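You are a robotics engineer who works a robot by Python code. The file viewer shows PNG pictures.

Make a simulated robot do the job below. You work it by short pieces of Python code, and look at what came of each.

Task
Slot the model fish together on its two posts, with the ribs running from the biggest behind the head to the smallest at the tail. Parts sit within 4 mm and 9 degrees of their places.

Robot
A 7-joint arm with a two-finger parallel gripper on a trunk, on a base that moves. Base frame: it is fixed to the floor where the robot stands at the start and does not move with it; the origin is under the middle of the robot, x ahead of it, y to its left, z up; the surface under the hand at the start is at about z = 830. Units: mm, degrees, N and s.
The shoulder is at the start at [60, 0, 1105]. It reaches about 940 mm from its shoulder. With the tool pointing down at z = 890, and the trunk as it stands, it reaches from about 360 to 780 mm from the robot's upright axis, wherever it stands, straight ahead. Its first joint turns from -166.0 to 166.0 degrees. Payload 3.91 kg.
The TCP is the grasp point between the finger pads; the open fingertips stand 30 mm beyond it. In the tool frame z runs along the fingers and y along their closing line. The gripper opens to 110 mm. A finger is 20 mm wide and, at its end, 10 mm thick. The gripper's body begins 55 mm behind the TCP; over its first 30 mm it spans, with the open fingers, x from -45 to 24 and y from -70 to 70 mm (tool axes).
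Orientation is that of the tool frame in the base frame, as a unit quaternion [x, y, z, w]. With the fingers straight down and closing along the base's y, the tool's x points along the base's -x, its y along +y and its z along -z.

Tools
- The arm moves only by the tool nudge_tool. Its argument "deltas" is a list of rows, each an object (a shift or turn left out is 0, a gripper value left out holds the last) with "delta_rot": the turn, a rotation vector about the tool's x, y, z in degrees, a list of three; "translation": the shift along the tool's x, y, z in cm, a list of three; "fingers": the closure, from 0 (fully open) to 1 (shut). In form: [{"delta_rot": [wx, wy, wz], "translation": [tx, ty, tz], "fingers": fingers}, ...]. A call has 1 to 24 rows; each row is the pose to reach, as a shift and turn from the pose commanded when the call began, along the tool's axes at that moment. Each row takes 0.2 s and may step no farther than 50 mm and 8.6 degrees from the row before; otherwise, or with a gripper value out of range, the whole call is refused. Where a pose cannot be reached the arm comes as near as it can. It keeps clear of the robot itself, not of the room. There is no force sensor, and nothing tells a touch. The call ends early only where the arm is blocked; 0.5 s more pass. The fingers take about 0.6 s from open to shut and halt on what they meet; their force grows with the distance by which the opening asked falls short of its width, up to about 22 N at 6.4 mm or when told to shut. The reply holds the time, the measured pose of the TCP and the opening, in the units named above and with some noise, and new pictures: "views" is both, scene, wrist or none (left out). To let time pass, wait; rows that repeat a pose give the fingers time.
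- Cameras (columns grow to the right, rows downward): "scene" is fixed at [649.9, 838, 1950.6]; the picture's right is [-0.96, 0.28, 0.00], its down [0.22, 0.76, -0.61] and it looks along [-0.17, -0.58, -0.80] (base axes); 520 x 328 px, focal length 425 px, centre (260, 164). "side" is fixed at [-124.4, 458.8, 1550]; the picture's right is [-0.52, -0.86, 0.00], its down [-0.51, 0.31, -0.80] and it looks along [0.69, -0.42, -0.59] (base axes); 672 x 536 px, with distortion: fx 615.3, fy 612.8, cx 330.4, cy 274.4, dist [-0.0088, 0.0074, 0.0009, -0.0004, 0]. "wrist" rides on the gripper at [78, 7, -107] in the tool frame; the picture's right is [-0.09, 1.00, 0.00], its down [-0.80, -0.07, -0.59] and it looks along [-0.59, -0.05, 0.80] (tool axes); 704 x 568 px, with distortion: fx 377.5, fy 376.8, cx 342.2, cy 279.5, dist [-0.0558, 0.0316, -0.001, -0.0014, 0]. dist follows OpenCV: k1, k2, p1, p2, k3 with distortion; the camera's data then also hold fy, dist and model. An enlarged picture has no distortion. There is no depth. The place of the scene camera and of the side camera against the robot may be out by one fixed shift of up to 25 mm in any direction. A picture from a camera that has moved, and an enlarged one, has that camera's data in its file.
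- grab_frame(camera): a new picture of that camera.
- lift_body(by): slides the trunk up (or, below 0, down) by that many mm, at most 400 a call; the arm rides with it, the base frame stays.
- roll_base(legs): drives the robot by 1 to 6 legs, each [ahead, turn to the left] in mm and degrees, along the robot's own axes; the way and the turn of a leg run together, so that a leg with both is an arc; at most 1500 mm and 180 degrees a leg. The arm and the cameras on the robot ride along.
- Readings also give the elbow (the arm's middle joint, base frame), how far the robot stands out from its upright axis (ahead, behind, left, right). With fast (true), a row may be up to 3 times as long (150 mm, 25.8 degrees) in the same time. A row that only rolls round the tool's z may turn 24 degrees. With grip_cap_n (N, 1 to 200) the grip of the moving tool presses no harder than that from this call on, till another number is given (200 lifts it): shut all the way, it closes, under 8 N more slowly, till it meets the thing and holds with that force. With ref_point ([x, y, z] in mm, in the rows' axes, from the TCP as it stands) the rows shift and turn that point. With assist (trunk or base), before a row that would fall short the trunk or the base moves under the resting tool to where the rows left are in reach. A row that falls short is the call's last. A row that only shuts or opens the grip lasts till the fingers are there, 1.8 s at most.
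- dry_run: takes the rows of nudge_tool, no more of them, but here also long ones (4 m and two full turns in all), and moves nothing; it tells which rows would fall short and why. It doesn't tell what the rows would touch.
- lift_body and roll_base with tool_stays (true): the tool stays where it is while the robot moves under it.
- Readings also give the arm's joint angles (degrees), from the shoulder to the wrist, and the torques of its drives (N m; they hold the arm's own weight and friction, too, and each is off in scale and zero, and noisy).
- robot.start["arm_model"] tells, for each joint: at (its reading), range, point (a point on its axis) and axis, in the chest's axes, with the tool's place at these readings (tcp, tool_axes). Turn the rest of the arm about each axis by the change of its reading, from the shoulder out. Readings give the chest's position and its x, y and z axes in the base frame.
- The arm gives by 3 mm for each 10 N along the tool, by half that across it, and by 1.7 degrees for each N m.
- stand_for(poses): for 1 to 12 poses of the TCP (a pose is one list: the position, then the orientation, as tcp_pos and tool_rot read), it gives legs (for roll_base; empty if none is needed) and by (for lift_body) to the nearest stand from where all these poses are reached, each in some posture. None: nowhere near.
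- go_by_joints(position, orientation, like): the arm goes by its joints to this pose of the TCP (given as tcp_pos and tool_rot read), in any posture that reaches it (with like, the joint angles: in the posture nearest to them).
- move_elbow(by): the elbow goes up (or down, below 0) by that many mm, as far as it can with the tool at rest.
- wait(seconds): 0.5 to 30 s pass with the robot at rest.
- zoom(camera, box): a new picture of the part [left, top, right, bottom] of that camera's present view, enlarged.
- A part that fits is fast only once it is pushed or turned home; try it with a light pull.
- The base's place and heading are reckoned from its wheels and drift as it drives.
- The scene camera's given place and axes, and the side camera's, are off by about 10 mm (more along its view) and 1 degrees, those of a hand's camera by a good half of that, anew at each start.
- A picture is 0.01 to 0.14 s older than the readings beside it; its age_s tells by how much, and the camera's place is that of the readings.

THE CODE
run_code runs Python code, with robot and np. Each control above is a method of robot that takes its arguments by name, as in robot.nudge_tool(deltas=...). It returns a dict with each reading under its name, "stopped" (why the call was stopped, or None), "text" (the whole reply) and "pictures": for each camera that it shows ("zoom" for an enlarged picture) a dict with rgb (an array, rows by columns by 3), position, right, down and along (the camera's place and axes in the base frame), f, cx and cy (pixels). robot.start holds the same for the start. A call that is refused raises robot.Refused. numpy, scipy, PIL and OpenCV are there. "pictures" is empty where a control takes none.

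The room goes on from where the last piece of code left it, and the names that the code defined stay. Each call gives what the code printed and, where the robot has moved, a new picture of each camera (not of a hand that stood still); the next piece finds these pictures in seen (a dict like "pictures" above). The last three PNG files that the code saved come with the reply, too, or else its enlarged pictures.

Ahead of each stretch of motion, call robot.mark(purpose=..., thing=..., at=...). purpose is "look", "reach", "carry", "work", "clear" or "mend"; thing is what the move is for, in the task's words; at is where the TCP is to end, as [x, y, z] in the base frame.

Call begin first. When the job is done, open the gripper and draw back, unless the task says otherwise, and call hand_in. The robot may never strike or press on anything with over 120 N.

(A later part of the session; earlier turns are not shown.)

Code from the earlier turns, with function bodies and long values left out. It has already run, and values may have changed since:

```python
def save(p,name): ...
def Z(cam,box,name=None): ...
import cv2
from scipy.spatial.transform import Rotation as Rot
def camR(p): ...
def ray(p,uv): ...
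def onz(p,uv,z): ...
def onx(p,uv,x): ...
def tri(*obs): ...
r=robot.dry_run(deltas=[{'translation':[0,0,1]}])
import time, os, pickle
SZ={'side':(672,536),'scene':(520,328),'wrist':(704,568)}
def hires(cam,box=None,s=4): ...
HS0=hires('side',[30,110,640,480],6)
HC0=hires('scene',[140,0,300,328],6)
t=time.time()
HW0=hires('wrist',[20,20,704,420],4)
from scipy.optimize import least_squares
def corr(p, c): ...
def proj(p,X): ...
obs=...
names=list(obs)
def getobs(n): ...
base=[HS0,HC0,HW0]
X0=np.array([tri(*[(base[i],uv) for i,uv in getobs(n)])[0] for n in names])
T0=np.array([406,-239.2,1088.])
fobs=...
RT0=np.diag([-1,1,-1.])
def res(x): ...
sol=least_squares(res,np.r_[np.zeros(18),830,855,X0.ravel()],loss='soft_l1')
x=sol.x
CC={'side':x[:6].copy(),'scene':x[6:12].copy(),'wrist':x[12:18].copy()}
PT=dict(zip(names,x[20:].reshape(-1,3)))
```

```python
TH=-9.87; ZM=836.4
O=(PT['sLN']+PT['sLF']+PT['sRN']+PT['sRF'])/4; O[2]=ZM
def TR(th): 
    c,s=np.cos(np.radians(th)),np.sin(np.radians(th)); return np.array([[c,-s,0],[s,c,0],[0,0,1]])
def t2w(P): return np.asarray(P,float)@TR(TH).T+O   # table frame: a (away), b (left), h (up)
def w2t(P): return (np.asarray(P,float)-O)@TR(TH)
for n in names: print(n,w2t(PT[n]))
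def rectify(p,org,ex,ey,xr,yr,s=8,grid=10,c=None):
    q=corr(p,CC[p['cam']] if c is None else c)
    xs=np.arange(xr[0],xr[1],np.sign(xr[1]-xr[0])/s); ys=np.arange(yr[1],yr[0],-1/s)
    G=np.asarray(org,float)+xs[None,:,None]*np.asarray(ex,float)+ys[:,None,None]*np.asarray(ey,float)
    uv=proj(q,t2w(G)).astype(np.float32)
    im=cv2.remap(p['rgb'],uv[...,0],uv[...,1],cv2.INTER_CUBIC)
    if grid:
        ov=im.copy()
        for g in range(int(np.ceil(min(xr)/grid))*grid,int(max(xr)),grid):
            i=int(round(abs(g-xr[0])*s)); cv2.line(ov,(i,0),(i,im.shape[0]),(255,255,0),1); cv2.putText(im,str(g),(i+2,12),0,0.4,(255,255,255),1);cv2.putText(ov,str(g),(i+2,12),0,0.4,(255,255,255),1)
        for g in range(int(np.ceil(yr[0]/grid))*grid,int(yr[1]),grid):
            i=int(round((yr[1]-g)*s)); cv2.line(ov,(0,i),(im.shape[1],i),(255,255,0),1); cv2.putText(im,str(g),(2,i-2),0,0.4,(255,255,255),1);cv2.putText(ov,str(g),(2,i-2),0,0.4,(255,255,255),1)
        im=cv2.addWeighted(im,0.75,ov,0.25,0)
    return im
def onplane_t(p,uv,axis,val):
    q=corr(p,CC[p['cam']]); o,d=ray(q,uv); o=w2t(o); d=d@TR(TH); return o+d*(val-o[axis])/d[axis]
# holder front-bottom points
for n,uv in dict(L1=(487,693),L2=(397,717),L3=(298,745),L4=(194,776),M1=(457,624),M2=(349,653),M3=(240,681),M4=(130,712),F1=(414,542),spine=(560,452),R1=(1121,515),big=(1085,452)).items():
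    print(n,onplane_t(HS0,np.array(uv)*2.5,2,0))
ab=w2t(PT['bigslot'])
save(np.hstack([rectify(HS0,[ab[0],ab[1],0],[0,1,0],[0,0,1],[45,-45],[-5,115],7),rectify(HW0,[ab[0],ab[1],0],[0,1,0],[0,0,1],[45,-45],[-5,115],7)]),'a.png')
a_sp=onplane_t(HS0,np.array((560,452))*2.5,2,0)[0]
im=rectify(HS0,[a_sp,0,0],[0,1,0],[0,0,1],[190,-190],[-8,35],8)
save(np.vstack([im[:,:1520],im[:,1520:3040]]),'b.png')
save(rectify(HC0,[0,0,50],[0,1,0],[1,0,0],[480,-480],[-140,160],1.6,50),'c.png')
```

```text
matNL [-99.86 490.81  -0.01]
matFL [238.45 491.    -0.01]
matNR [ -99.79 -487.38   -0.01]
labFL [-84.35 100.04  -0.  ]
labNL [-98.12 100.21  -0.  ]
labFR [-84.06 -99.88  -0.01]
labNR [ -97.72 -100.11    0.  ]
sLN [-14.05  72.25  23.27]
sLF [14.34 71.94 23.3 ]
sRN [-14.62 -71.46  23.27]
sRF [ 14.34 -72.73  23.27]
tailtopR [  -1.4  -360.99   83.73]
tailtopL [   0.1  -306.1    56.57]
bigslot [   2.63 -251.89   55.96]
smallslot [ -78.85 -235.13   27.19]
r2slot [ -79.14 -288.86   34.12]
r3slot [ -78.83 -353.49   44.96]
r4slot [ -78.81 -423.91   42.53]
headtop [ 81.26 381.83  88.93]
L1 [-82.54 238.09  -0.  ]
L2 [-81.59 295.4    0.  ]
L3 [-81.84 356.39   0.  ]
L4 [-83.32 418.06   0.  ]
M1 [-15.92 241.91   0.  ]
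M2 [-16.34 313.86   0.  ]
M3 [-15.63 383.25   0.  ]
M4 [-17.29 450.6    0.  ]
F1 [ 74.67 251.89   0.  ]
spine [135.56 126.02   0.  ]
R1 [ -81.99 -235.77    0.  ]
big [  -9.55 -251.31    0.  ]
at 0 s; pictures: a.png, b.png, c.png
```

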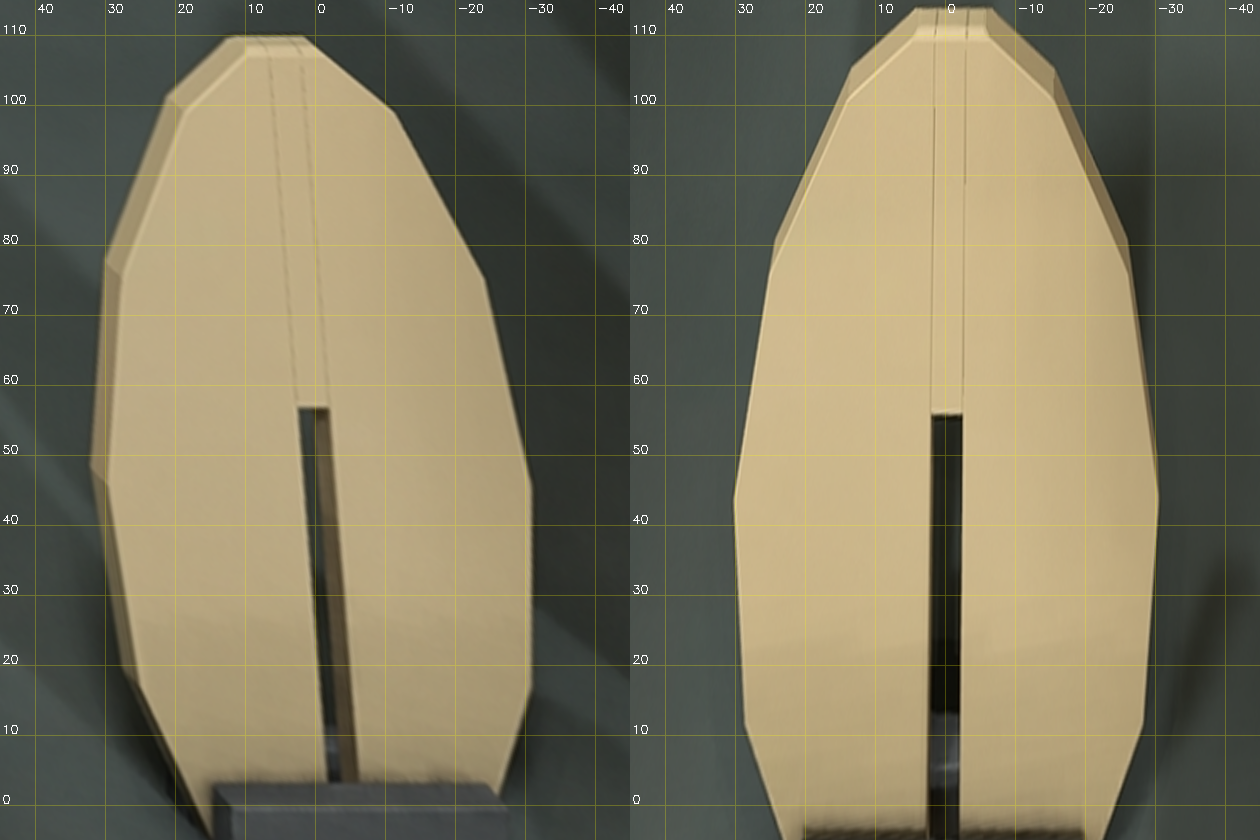

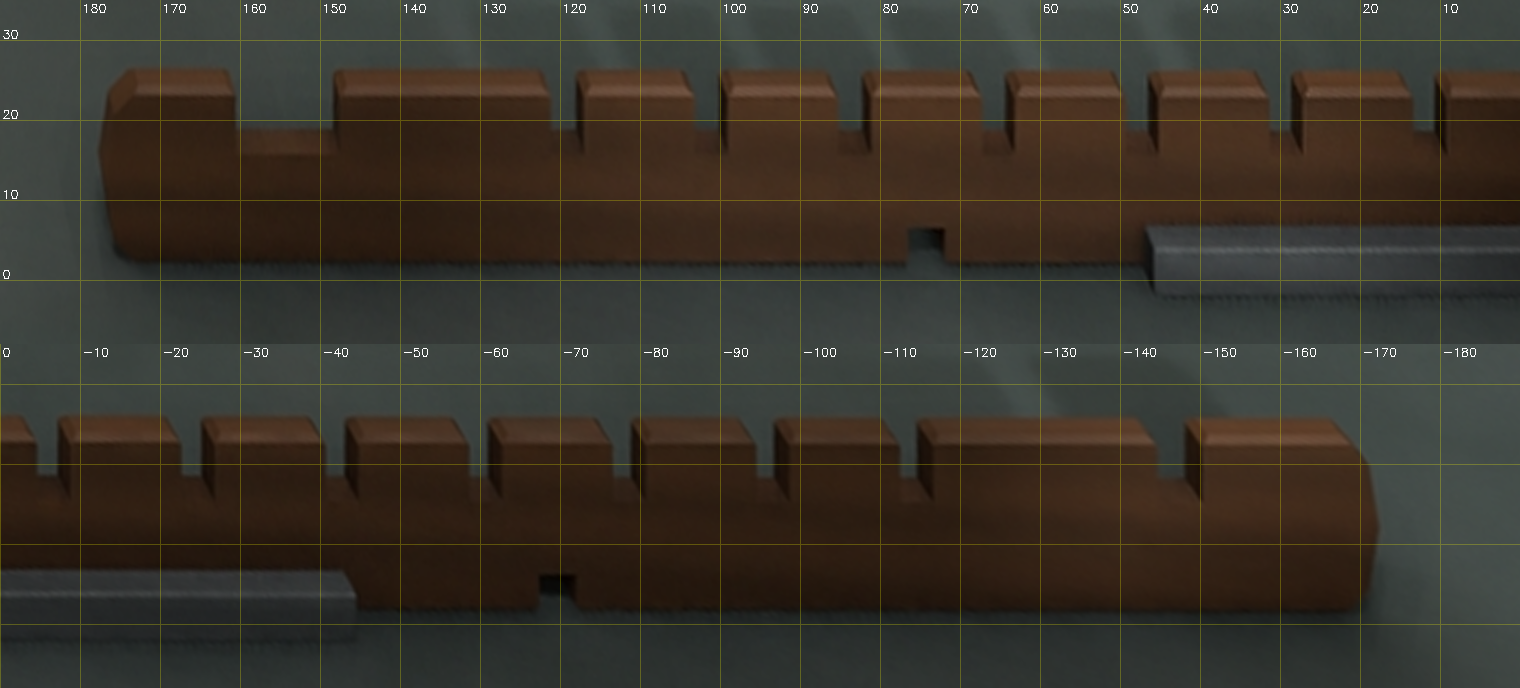

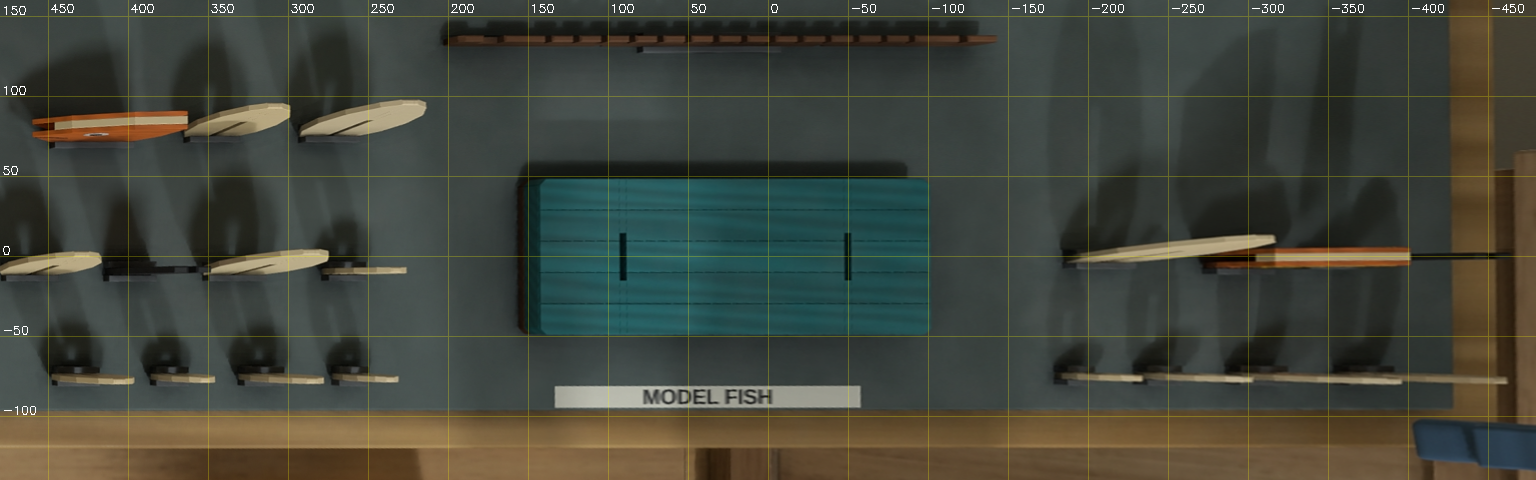

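```python
def lean_ey(l): return [np.sin(np.radians(l)),0,np.cos(np.radians(l))]
ims=[rectify(P,[ab[0]-56*np.tan(np.radians(6.3)),ab[1],0],[0,1,0],lean_ey(6.3),[40,-40],[-5,115],7) for P in (HS0,HW0)]
save(np.hstack(ims),'a.png')
def crop(p,Pt,w,h,k=1,c=None):
    uv=proj(corr(p,CC[p['cam']] if c is None else c),t2w(Pt)); x0,y0=int(uv[0]-w/2),int(uv[1]-h/2)
    M=np.array([[k,0,-x0*k],[0,k,-y0*k]],float)
    return cv2.warpAffine(p['rgb'],M,(int(w*k),int(h*k)),flags=cv2.INTER_CUBIC)
def gam(im,g=0.55): return (255*(im/255.)**g).astype(np.uint8)
save(gam(np.hstack([crop(HS0,[-10,383,45],300,400,2),crop(HS0,[0,-395,50],300,400,2)])),'b.png')
save(gam(np.hstack([crop(HW0,[0,-395,50],330,300,2.4),crop(HW0,[0,72,23],200,300,2.4)])),'c.png')
```

```text
at 0 s; pictures: a.png, b.png, c.png
```

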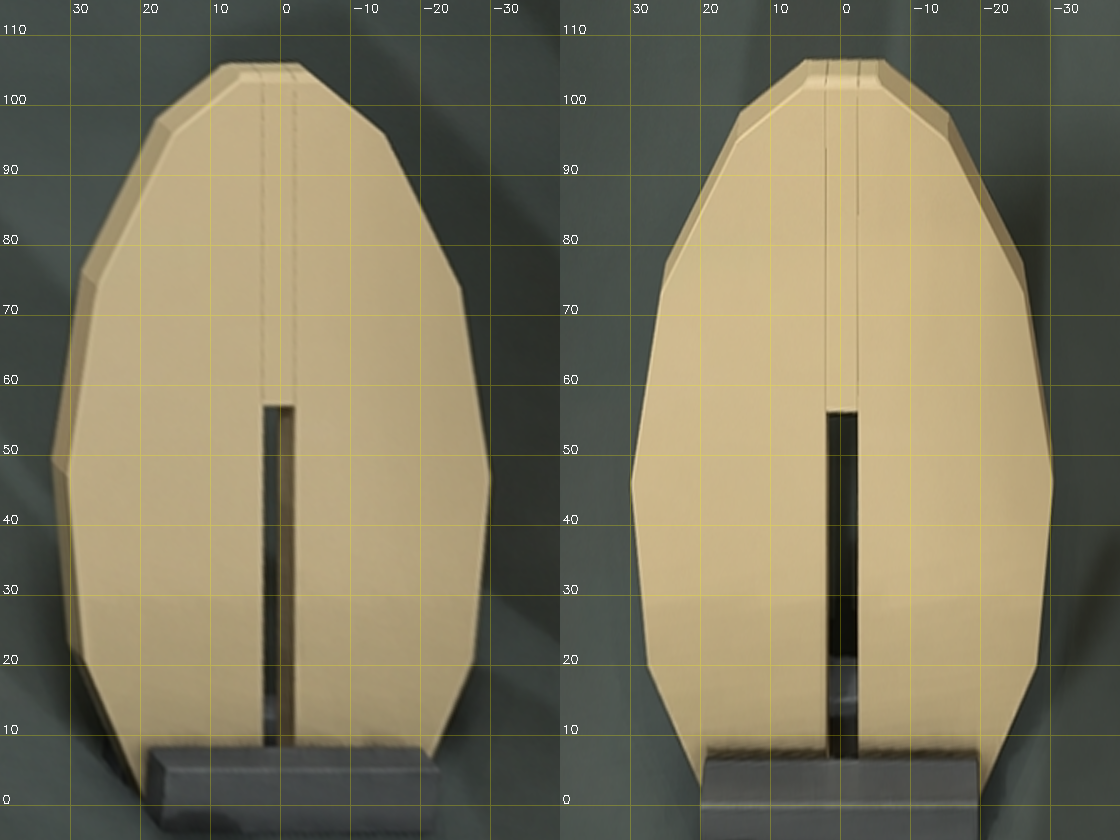

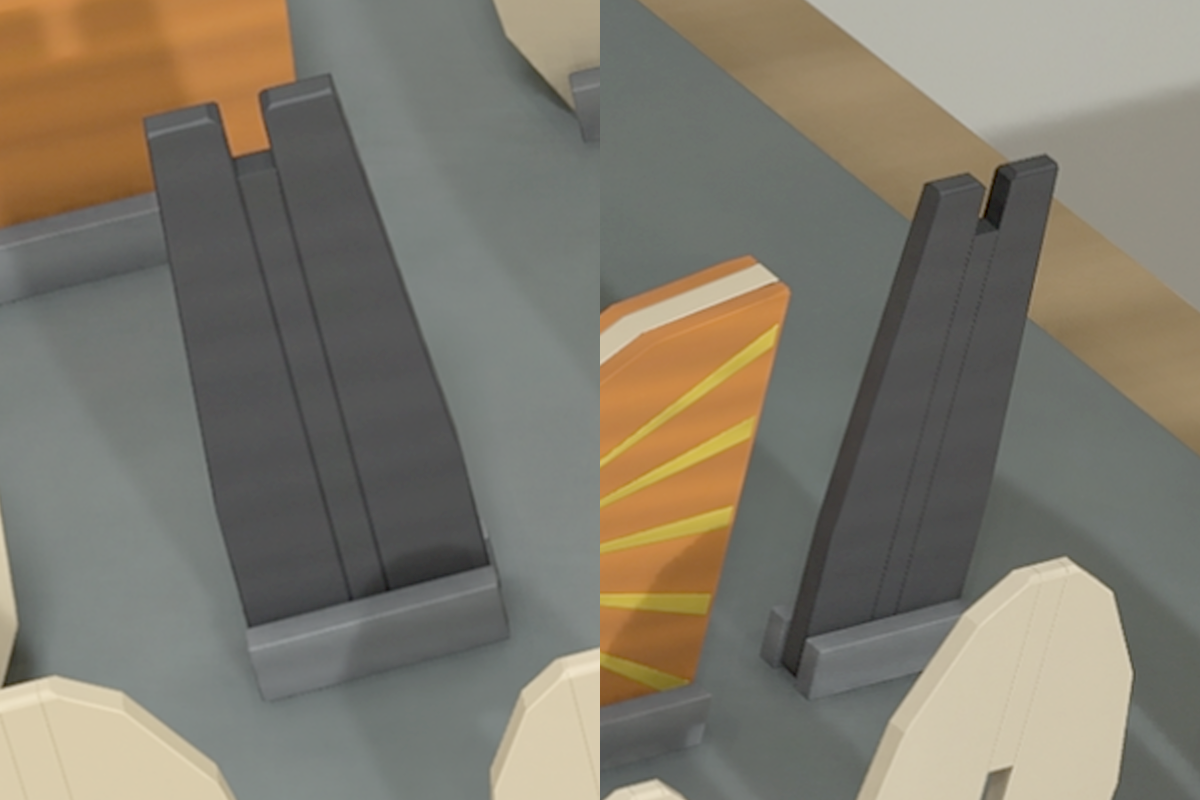

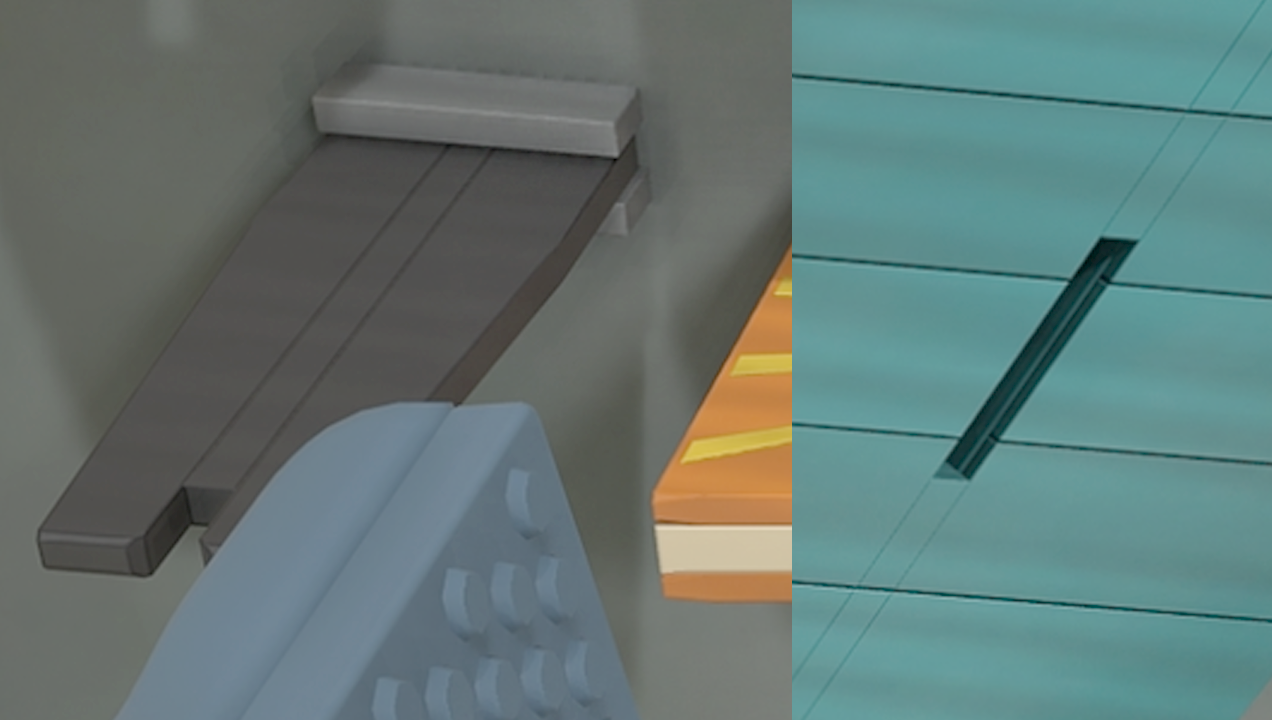

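```python
lib=r'''
import numpy as np, cv2
from scipy.spatial.transform import Rotation as Rot
from scipy.optimize import least_squares
from scipy.ndimage import map_coordinates, gaussian_filter1d
def inpoly(poly,q):
    x,y=q[:,0:1],q[:,1:2]; a=poly; b=np.roll(poly,-1,0)
    c=((a[:,1]>y)!=(b[:,1]>y))&(x<(b[:,0]-a[:,0])*(y-a[:,1])/(b[:,1]-a[:,1]+1e-12)+a[:,0])
    return c.sum(1)%2==1
def ccw(poly):
    poly=np.asarray(poly,float); b=np.roll(poly,-1,0)
    return 1 if (poly[:,0]*b[:,1]-poly[:,1]*b[:,0]).sum()>0 else -1
# plate: dict(poly (s,t), T, R (columns n,s,t), P, bv, skip)
def plate(poly,T,R,P,bv=0.3,skip=(),face=False): return dict(poly=np.asarray(poly,float),T=T,R=R,P=np.asarray(P,float),bv=bv,skip=set(skip),face=face)
def box(R,P,lo,hi):
    return plate([(lo[1],lo[2]),(hi[1],lo[2]),(hi[1],hi[2]),(lo[1],hi[2])],hi[0]-lo[0],R,np.asarray(P)+R[:,0]*(lo[0]+hi[0])/2)
def occluded(pl,C,X,margin=0.6):
    c=(C-pl['P'])@pl['R']; x=(X-pl['P'])@pl['R']; d=c-x; L=np.linalg.norm(d,axis=1,keepdims=True); d=d/L
    dn=np.where(abs(d[:,0])<1e-9,1e-9,d[:,0])
    t1=(-pl['T']/2-x[:,0])/dn; t2=(pl['T']/2-x[:,0])/dn
    lo=np.maximum(np.minimum(t1,t2),margin); hi=np.minimum(np.maximum(t1,t2),L[:,0])
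    bl,bh=pl['poly'].min(0),pl['poly'].max(0)
    for j in (0,1):
        dj=np.where(abs(d[:,j+1])<1e-9,1e-9,d[:,j+1]); u1=(bl[j]-x[:,j+1])/dj; u2=(bh[j]-x[:,j+1])/dj
        lo=np.maximum(lo,np.minimum(u1,u2)); hi=np.minimum(hi,np.maximum(u1,u2))
    ok=hi>lo; out=np.zeros(len(X),bool)
    if ok.any():
        i=np.where(ok)[0]
        for f in np.linspace(0.02,0.98,9):
            q=x[i]+d[i]*(lo[i]+f*(hi[i]-lo[i]))[:,None]; out[i]|=inpoly(pl['poly'],q[:,1:])
    return out
def edgepts(pl,S):
    # S: rows (edge index, fraction, n sign, kind) kind 0: on the face (inset by bevel), 1: on the rim
    poly=pl['poly']; i=S[:,0].astype(int); a=poly[i]; b=poly[(i+1)%len(poly)]
    e=b-a; e=e/np.linalg.norm(e,axis=1,keepdims=True); m=ccw(poly)*np.c_[e[:,1],-e[:,0]]
    q=a+(b-a)*S[:,1:2]-m*pl['bv']*(1-S[:,3:4]); n=S[:,2]*(pl['T']/2-pl['bv']*S[:,3])
    z=np.zeros(len(S))
    return np.c_[n,q]@pl['R'].T+pl['P'], np.c_[z,e]@pl['R'].T, np.c_[z,m]@pl['R'].T
def samples(pl,C,step=2.0,end=0.8):
    poly=pl['poly']; rows=[]
    for i in range(len(poly)):
        if i in pl['skip']: continue
        L=np.linalg.norm(poly[(i+1)%len(poly)]-poly[i])
        if L<2*end+0.3: continue
        k=max(1,int(round((L-2*end)/step)))
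        for f in (end+(np.arange(k)+0.5)/k*(L-2*end))/L: rows.append((i,f,0,0))
    S=np.array(rows,float); X,E,M=edgepts(pl,S)
    d=X-C; k=np.cross(E,d); k/=np.linalg.norm(k,axis=1,keepdims=True); k*=np.sign((k*M).sum(1))[:,None]
    kn=k@pl['R'][:,0]; km=(k*M).sum(1)
    S[:,2]=np.sign(kn); S[:,3]=km>abs(kn)
    if pl['face']: S[:,2]=np.sign((C-pl['P'])@pl['R'][:,0]); S[:,3]=0; k=M
    return S,k
def proj(p,X):
    R=np.array([p['right'],p['down'],p['along']]); Y=(np.asarray(X,float)-p['position'])@R.T
    return np.stack([p['cx']+p['f']*Y[...,0]/Y[...,2],p['cy']+p['f']*Y[...,1]/Y[...,2]],-1)
LUT=(255*(np.arange(256)/255.)**0.8).astype(np.float32)
def search(im,uv,nn,rad,minG=1.5,tw=2):
    r=np.arange(-rad-3,rad+3.01,0.5); tt=np.c_[-nn[:,1],nn[:,0]]
    prof=0
    for w in np.arange(-tw,tw+.1,1.):
        G=(uv[:,None,:]+nn[:,None,:]*r[None,:,None]+tt[:,None,:]*w).astype(np.float32)
        prof=prof+LUT[cv2.remap(im,G[...,0],G[...,1],cv2.INTER_LINEAR,borderMode=cv2.BORDER_REPLICATE)]
    prof=prof/(2*tw+1)
    g=np.linalg.norm(gaussian_filter1d(prof,1.6,axis=1,order=1),axis=2)*2
    pk=np.zeros_like(g,bool); pk[:,1:-1]=(g[:,1:-1]>=g[:,:-2])&(g[:,1:-1]>g[:,2:]); pk&=abs(r)<=rad
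    sc=np.where(pk,g*np.exp(-0.5*(r/(0.8*rad))**2),0); j=sc.argmax(1).clip(1,len(r)-2); I=np.arange(len(uv))
    a,b,c=g[I,j-1],g[I,j],g[I,j+1]; off=r[j]+0.5*np.clip(0.5*(a-c)/(a-2*b+c-1e-9),-1,1)
    return off,b,(sc.max(1)>0)&(b>minG)
def measure(pl,cam,occ,rad,step=2.0,minG=2.0,clear=0.5):
    C=cam['position']; S,k=samples(pl,C,step); X,E,M=edgepts(pl,S)
    uv=proj(cam,X); h,w=cam['rgb'].shape[:2]
    ok=(uv[:,0]>8)&(uv[:,0]<w-8)&(uv[:,1]>8)&(uv[:,1]<h-8)&((X-C)@cam['along']>20)
    if not pl['face']:
        ok&=~occluded(pl,C,X+k*0.45)
    for o in occ:
        if o is pl or not ok.any(): continue
        for sg in (-1,1): ok&=~occluded(o,C,X+sg*k*clear,margin=1.5)
    if not ok.any(): return None
    S,X,E,uv,k=S[ok],X[ok],E[ok],uv[ok],k[ok]
    t=proj(cam,X+E*0.1)-uv; t/=np.linalg.norm(t,axis=1,keepdims=True); nn=np.c_[-t[:,1],t[:,0]]
    nn*=np.sign(((proj(cam,X+k*0.1)-uv)*nn).sum(1))[:,None]
    off,g,ok=search(cam['rgb'],uv,nn,rad,minG)
    if not ok.any(): return None
    return dict(S=S[ok],uv=(uv+nn*off[:,None])[ok],nn=nn[ok],w=np.minimum(1,g[ok]/8)**0.5,g=g[ok])
def eres(pl,cam,m): 
    return ((proj(cam,edgepts(pl,m['S'])[0])-m['uv'])*m['nn']).sum(1)
def draw(im,cam,pl,occ=(),col=(0,255,0),k=1,off=(0,0),step=1.0):
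    S,kk=samples(pl,cam['position'],step,0.1); X=edgepts(pl,S)[0]; ok=np.ones(len(X),bool)
    if not pl['face']: ok=~occluded(pl,cam['position'],X+kk*0.3)
    for o in occ:
        if o is not pl: ok&=~occluded(o,cam['position'],X,1.5)
    for u in (proj(cam,X[ok])-off)*k:
        if abs(u).max()<1e4: cv2.circle(im,(int(u[0]*16),int(u[1]*16)),12,col,-1,cv2.LINE_AA,4)
'''
open('fit.py','w').write(lib); exec(lib)
init={'L1':((481,630),(482,655),(739,1292),-77,238),'L2':((384,634),(387,670),(752,1380),-77,295),'L3':((288,677),(290,705),(768,1514),-77,356),'L4':((175,684),(182,723),(784,1620),-77,418),
'M1':((447,547),(450,578),(594,1298),-10,242),'M2':((327,522),(335,580),(582,1392),-10,314),'M4':((105,587),(118,641),(612,1685),-10,451),'F1':((396,424),(404,477),(377,1298),80,252),'F2':((287,460),(294,508),(386,1459),80,325),
'R1':((1128,463),(1124,484),(648,600),-77,-236),'R2':((1196,432),(1189,460),(638,519),-77,-289),'R3':((1277,388),(1264,428),(627,416),-77,-353),'R4':((1354,373),(1341,410),(617,348),-77,-424),'B':((1097,328),(1087.5,384),(490,516),-3,-252)}
cS,cC,cW=corr(HS0,CC['side']),corr(HC0,CC['scene']),corr(HW0,CC['wrist'])
RI={}
for n,(t,s,c,a,b) in init.items():
    X,e=tri((cS,np.array(t)*2.5),(cC,c)); T_=w2t(X); sl=onplane_t(HS0,np.array(s)*2.5,0,(a+T_[0])/2-2)
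    print(n,T_,e,sl); RI[n]=(a,T_,sl)
```

```text
L1 [-77.06 235.6   50.89] [0.2, 0.2] [-79.03 237.51  31.06]
L2 [-76.86 292.89  69.05] [0.8, 0.8] [-78.93 295.84  40.12]
L3 [-76.93 352.07  54.64] [0.6, 0.6] [-78.97 355.28  32.82]
L4 [-77.25 411.64  73.99] [1.9, 1.9] [-79.13 415.89  42.16]
M1 [ -9.21 239.44  64.18] [1.1, 1.1] [-11.6  241.54  38.35]
M2 [ -0.81 308.61 101.64] [1.8, 1.8] [ -7.41 312.75  57.41]
M4 [ -3.01 440.77  94.58] [2.5, 2.5] [ -8.51 445.13  52.87]
F1 [ 87.5  248.42  97.94] [1.7, 1.7] [ 81.75 250.76  54.48]
F2 [ 87.11 323.31  88.09] [1.2, 1.2] [ 81.55 326.72  49.95]
R1 [ -77.19 -235.74   45.06] [0.4, 0.4] [ -79.09 -234.84   27.6 ]
R2 [ -76.86 -291.19   57.45] [0.3, 0.3] [ -78.93 -289.4    33.8 ]
R3 [ -77.08 -356.09   80.23] [0.1, 0.1] [ -79.04 -352.45   45.81]
R4 [ -76.8  -427.05   74.68] [0.3, 0.3] [ -78.9  -423.69   42.91]
B [   8.96 -255.13  102.45] [0.2, 0.2] [   0.98 -249.92   58.16]
at 0 s; pictures: none, as the robot has not moved
```

```python
def Rz(d): return Rot.from_euler('z',d,degrees=True).as_matrix()
def Rx(d): return Rot.from_euler('x',d,degrees=True).as_matrix()
def Ry(d): return Rot.from_euler('y',d,degrees=True).as_matrix()
G=dict(T=4.0,sw=4.6,x=[0.18,0.5,0.86,1.0,0.92,0.67],z=[1,0.925,0.715,0.45,0.195,0.03])
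def ribpoly(h,w,st,G=G):
    half=[(G['x'][i]*w,G['z'][i]*h) for i in range(6)]+[(G['x'][5]*w-1,0),(G['sw']/2,0),(G['sw']/2,st)]
    return half+[(-s,t) for s,t in half[::-1]]
def ribpl(q,G=G):
    a,b,yaw,lean,h,w,st=q[:7]
    return plate(ribpoly(h,w,st,G),G['T'],Rz(TH+yaw)@Ry(lean),t2w([a,b,0]),0.3,skip=(5,6,10,11))
RB={}
hs=dict(R1=45,L1=49.5,L3=54,R2=58.5,M1=63,L2=67.5,L4=72,R4=76.5,R3=81,F2=85.5,M4=92,F1=96,M2=99.5,B=103.5)
for n,(a,T_,sl) in RI.items():
    h=hs[n]; a0={-77:-77,-10:-10,80:81,-3:-2}[a]
    RB[n]=np.array([a0,sl[1],0,np.degrees((T_[0]-a0)/h),h,h*0.29+ (103-h)*0.05,sl[2]])
def rails(n,a=None,L=None):
    q=RB[n]; L=L or q[5]*0.66
    return [box(Rz(TH),t2w([q[0],q[1],0]),(-6.8,-L,0),(6.8,L,8.5))]
def postpoly(h=100,w0=14,w1=10.5,t1=28,nd=9,sw=4.6):
    half=[(sw/2,h-nd),(sw/2,h-1),(sw/2+1,h),(w1,h),(w0,t1),(w0,0)]
    return half+[(-s,t) for s,t in half[::-1]]
extra=[plate(postpoly(),4,Rz(TH),t2w([-10,382,0])),plate(postpoly(),4,Rz(TH),t2w([0,-396,0])),box(Rz(TH),t2w([0,-333,0]),(-5,-30,0),(5,30,84)),box(Rz(TH),t2w([81,420,0]),(-5,-40,0),(5,45,88))]
def allocc(): return [ribpl(RB[n]) for n in RB]+sum([rails(n) for n in RB],[])+extra
def fit_rib(n,cams,rad,free=range(7)):
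    occ=[ribpl(RB[k]) for k in RB if k!=n]+sum([rails(k) for k in RB],[])+extra
    pl=ribpl(RB[n]); ms=[(c,measure(pl,c,occ,rad)) for c in cams]; ms=[(c,m) for c,m in ms if m]
    q0=RB[n].copy()
    def f(q):
        pl=ribpl(q); return np.concatenate([eres(pl,c,m)*m['w'] for c,m in ms]+[[q[2]/2]])
    s=least_squares(f,q0,loss='cauchy',f_scale=max(0.5,rad/5)); RB[n]=s.x; return np.median(abs(s.fun)),[len(m['S']) for c,m in ms]
for n in RB:
    cams=[cS,cC]+([cW] if RB[n][1]<0 else [])
    for rad in (10,6,4): e=fit_rib(n,cams,rad)
    print(n,RB[n],e)
def overlay(cam,pls,occ,ctr,w,h,k=1,g=0.7,step=1.0):
    uv=proj(cam,ctr); x0,y0=int(uv[0]-w/2),int(uv[1]-h/2)
    im=gam(cv2.warpAffine(cam['rgb'],np.array([[k,0,-x0*k],[0,k,-y0*k]],float),(int(w*k),int(h*k)),flags=cv2.INTER_CUBIC),g).copy()
    for pl in pls: draw(im,cam,pl,occ,(255,0,0),k,np.array([x0,y0]),step)
    return im
oc=allocc()
save(overlay(cS,oc[:14],oc,t2w([0,345,45]),1200,1000,1.2),'a.png')
save(overlay(cW,oc[:14],oc,t2w([-40,-325,45]),1250,800,1.2),'b.png')
```

```text
L1 [-78.19 237.53  -2.82   1.    51.29  14.43  31.47] (np.float64(0.46537266777907693), [71, 71])
L2 [-77.43 295.94  -0.6    0.59  68.83  19.68  40.01] (np.float64(0.34223635273120767), [96, 81])
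L3 [-78.8  355.8   -2.07   1.74  56.07  15.67  34.09] (np.float64(0.39490424898191756), [76, 77])
L4 [-79.72 416.77  -1.75   2.18  74.16  20.94  43.61] (np.float64(0.7458902277504347), [107, 111])
M1 [ -8.81 241.6    0.66  -0.02  64.09  18.41  37.39] (np.float64(0.23114562435282282), [91, 92])
M2 [ -9.58 313.12   0.02   6.23 100.55  28.84  55.81] (np.float64(0.2610285461453141), [148, 124])
M4 [-10.08 446.84   0.18   6.51  91.84  26.21  51.71] (np.float64(0.43503880151750113), [132, 116])
F1 [ 80.47 251.     0.1    6.34  95.47  27.5   53.12] (np.float64(0.24634269529407618), [141, 119])
F2 [ 80.27 327.78  -0.     6.37  86.72  24.92  48.9 ] (np.float64(0.21407189995048553), [98, 97])
R1 [ -77.07 -235.08   -0.53    0.07   44.88   13.21   27.78] (np.float64(0.40752914431904713), [57, 49, 53])
R2 [ -77.05 -289.39   -0.48   -0.09   58.29   17.09   34.6 ] (np.float64(0.4888899317991918), [80, 66, 78])
R3 [ -77.16 -353.95   -0.27   -0.17   81.21   23.5    46.22] (np.float64(0.8232924811476336), [118, 91, 114])
R4 [ -77.16 -423.66   -0.29   -0.34   77.2    21.99   44.02] (np.float64(0.6364826896781802), [93, 75, 95])
B [  -1.58 -252.04    0.12    6.51  101.74   30.25   55.54] (np.float64(0.2715384293270988), [150, 127, 150])
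at 0 s; pictures: a.png, b.png
```

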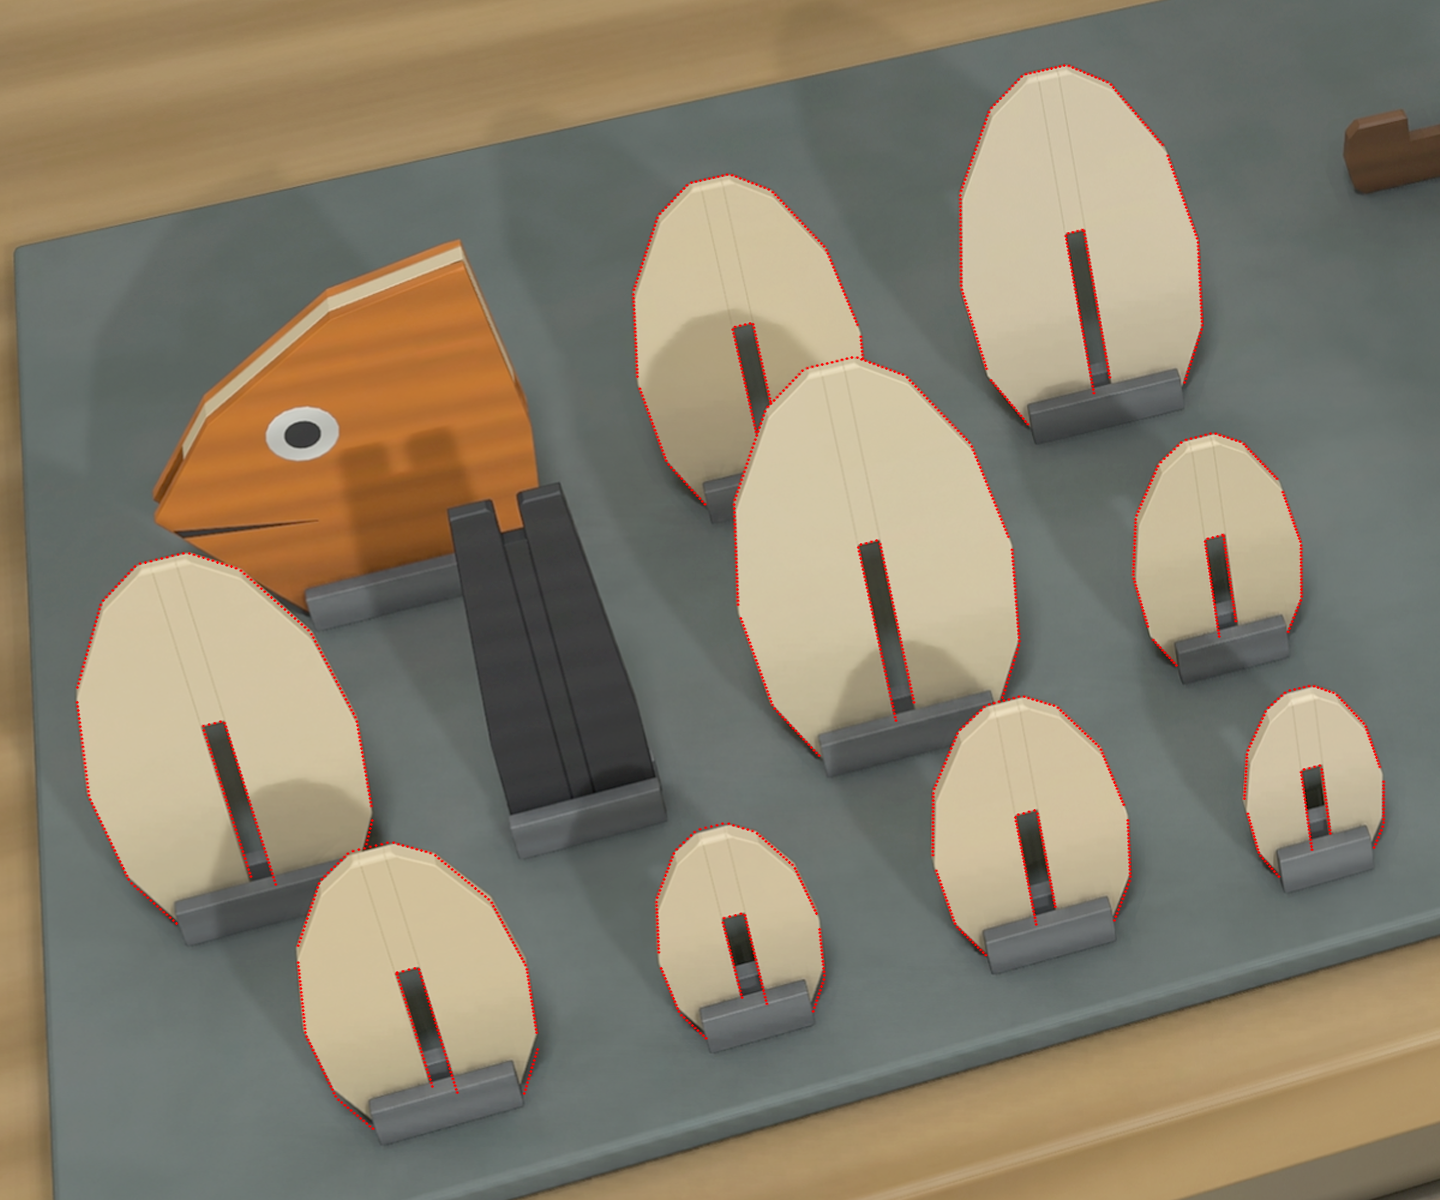

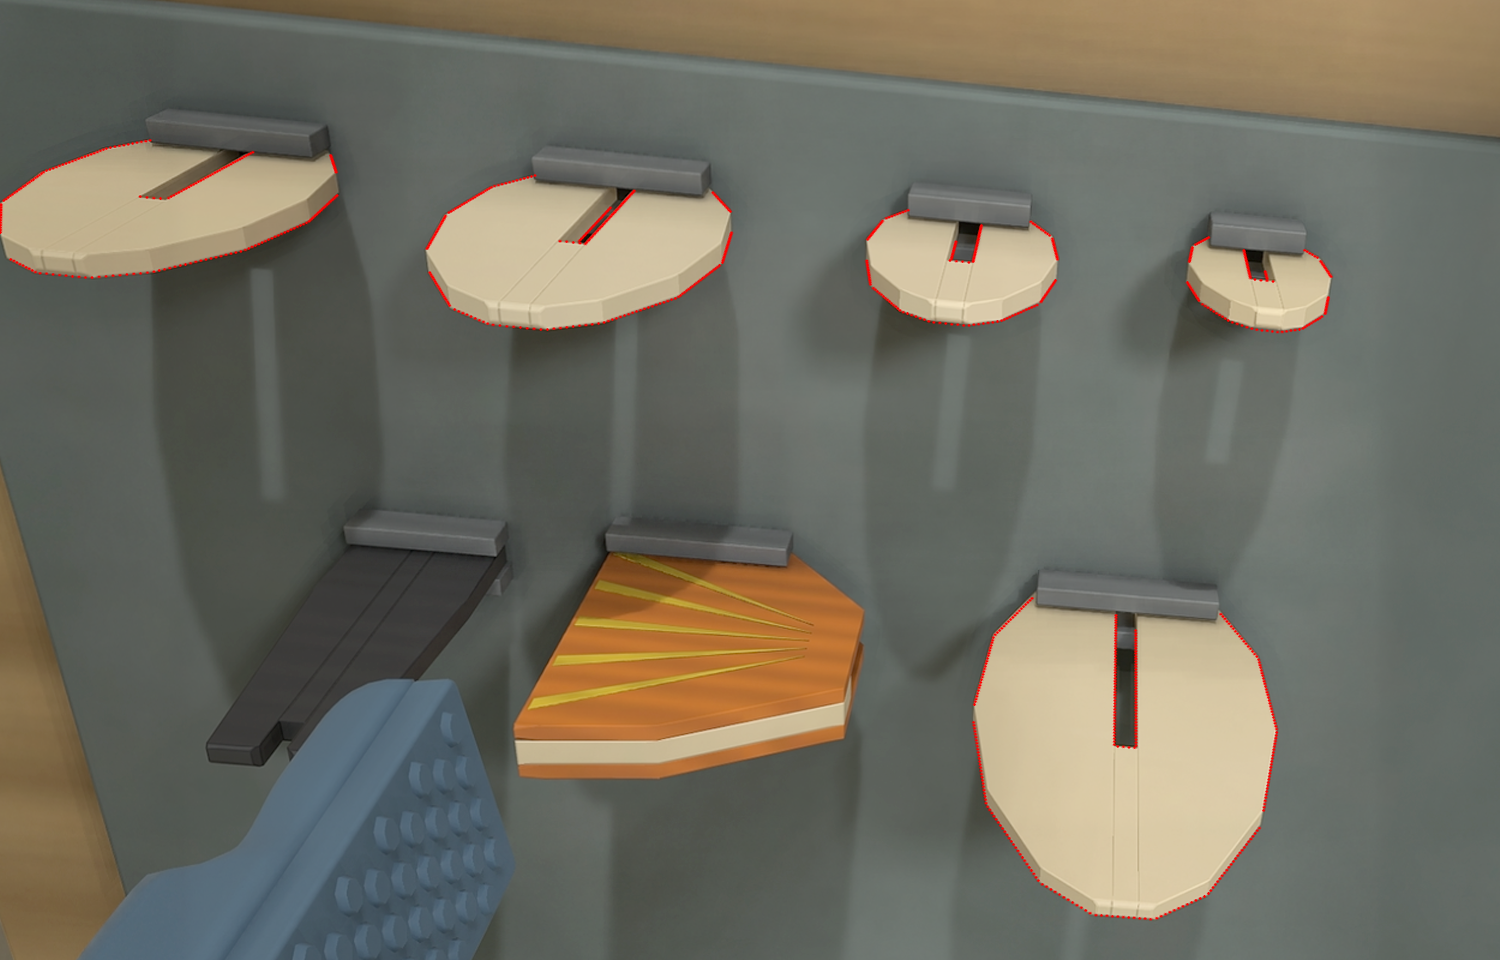

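```python
ORDER=['B','M2','F1','M4','F2','R3','R4','L4','L2','M1','R2','L3','L1','R1']
save(gam(np.hstack([rectify(HS0,[-11.5,382,0],[0,1,0],[0,0,1],[25,-25],[-5,115],7),rectify(HS0,[-3.5,-396,0],[0,1,0],[0,0,1],[25,-25],[-5,115],7),rectify(HW0,[-3.5,-396,0],[0,1,0],[0,0,1],[25,-25],[-5,115],7)])),'a.png')
save(gam(np.hstack([rectify(HS0,[-6.5,-333,0],[0,1,0],[0,0,1],[45,-45],[-5,105],7),rectify(HW0,[-6.5,-333,0],[0,1,0],[0,0,1],[45,-45],[-5,105],7)]),0.8),'b.png')
save(gam(np.hstack([rectify(HS0,[75.5,420,0],[0,1,0],[0,0,1],[55,-55],[-5,105],7),crop(HC0,[80,420,45],140,256.7,3)]),0.8),'c.png')
```

```text
at 0 s; pictures: a.png, b.png, c.png
```

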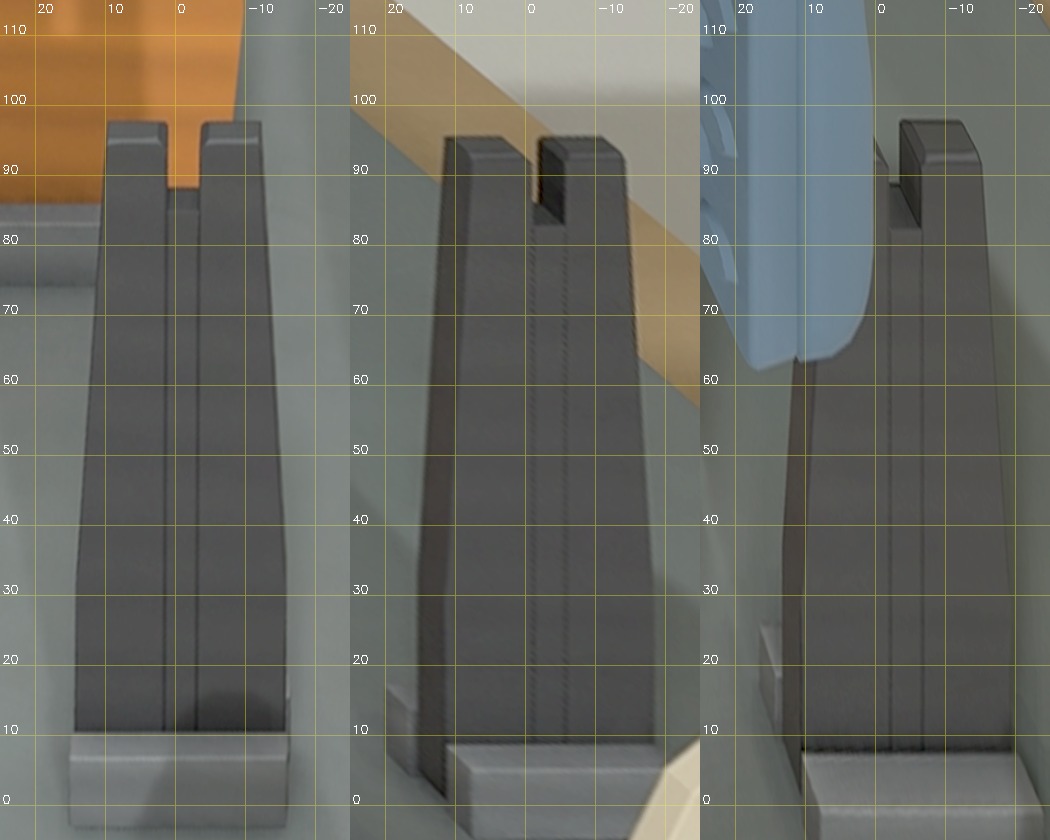

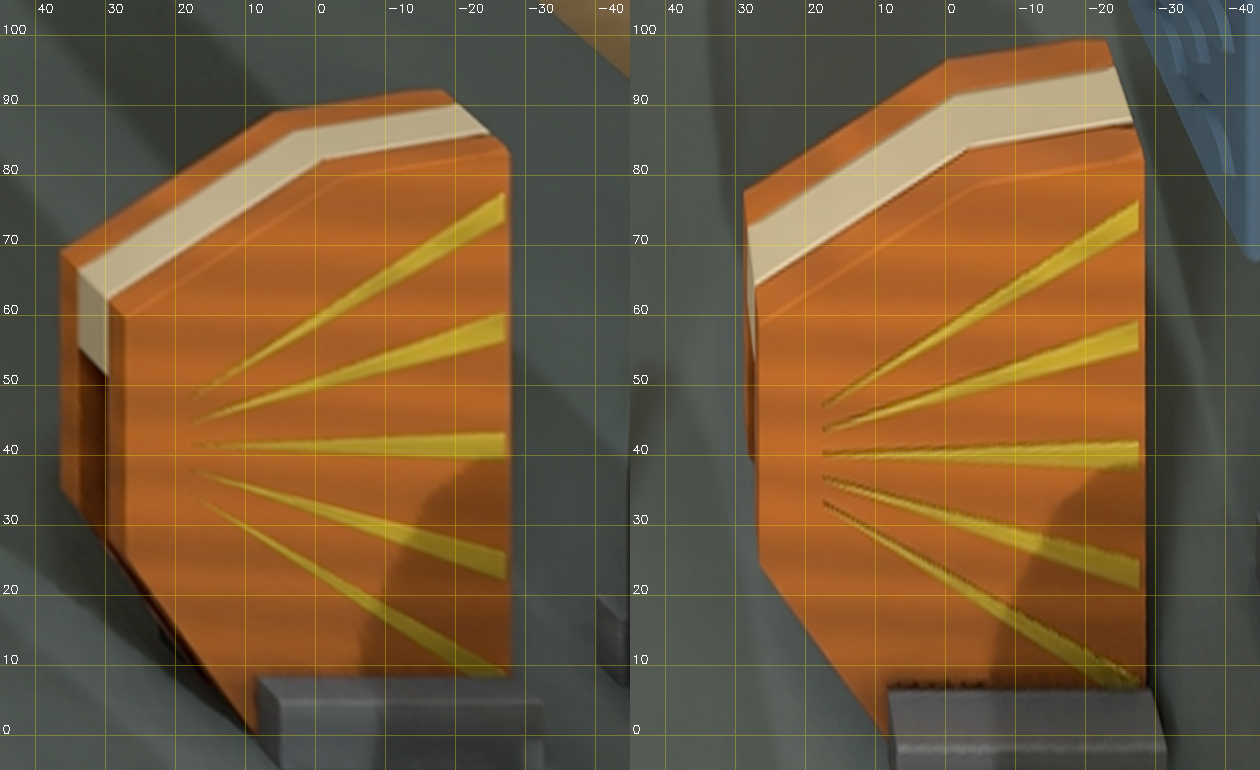

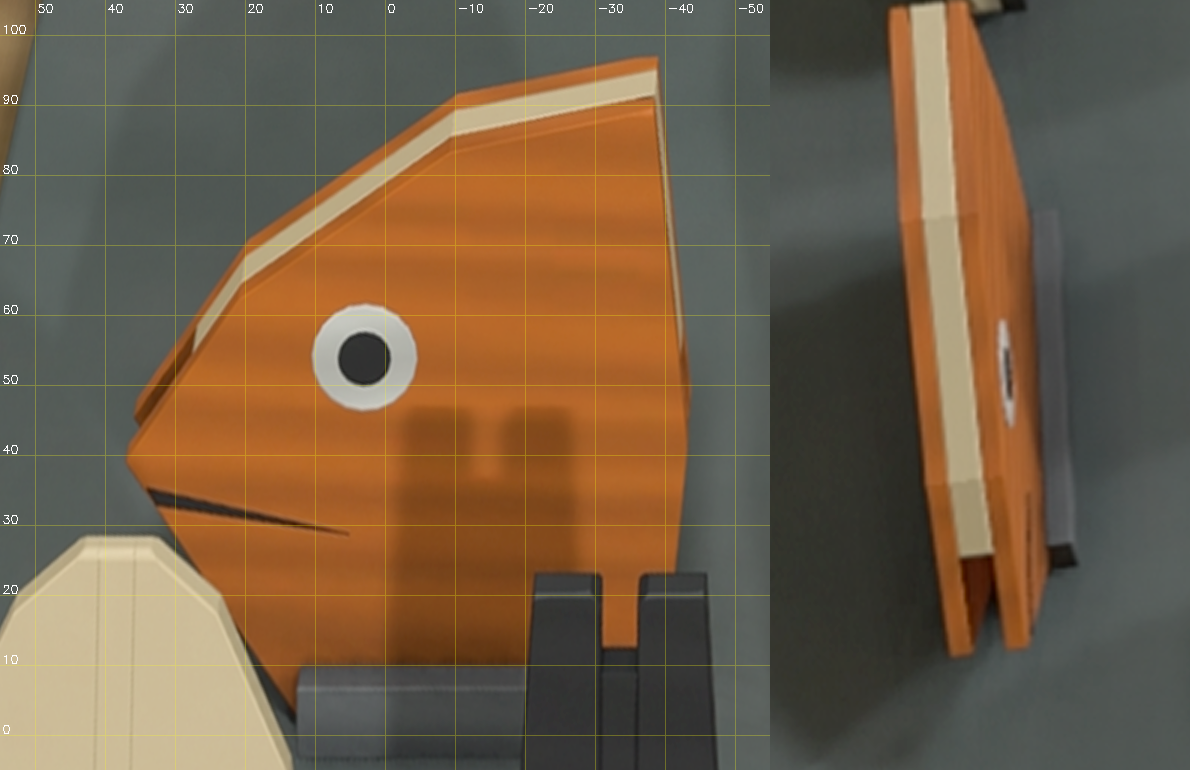

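```python
ims=[gam(rectify(P,[0,b,23.3],[0,1,0],[1,0,0],[12,-12],[-22,22],12,5)) for b in (72,-72) for P in (HS0,HC0,HW0)]
save(np.hstack(ims),'a.png')
ims=[gam(rectify(P,[0,0,23.3],[0,1,0],[1,0,0],[140,-140],[-60,60],4,20)) for P in (HS0,HC0)]
save(np.vstack(ims),'b.png')
```

```text
at 0 s; pictures: a.png, b.png
```

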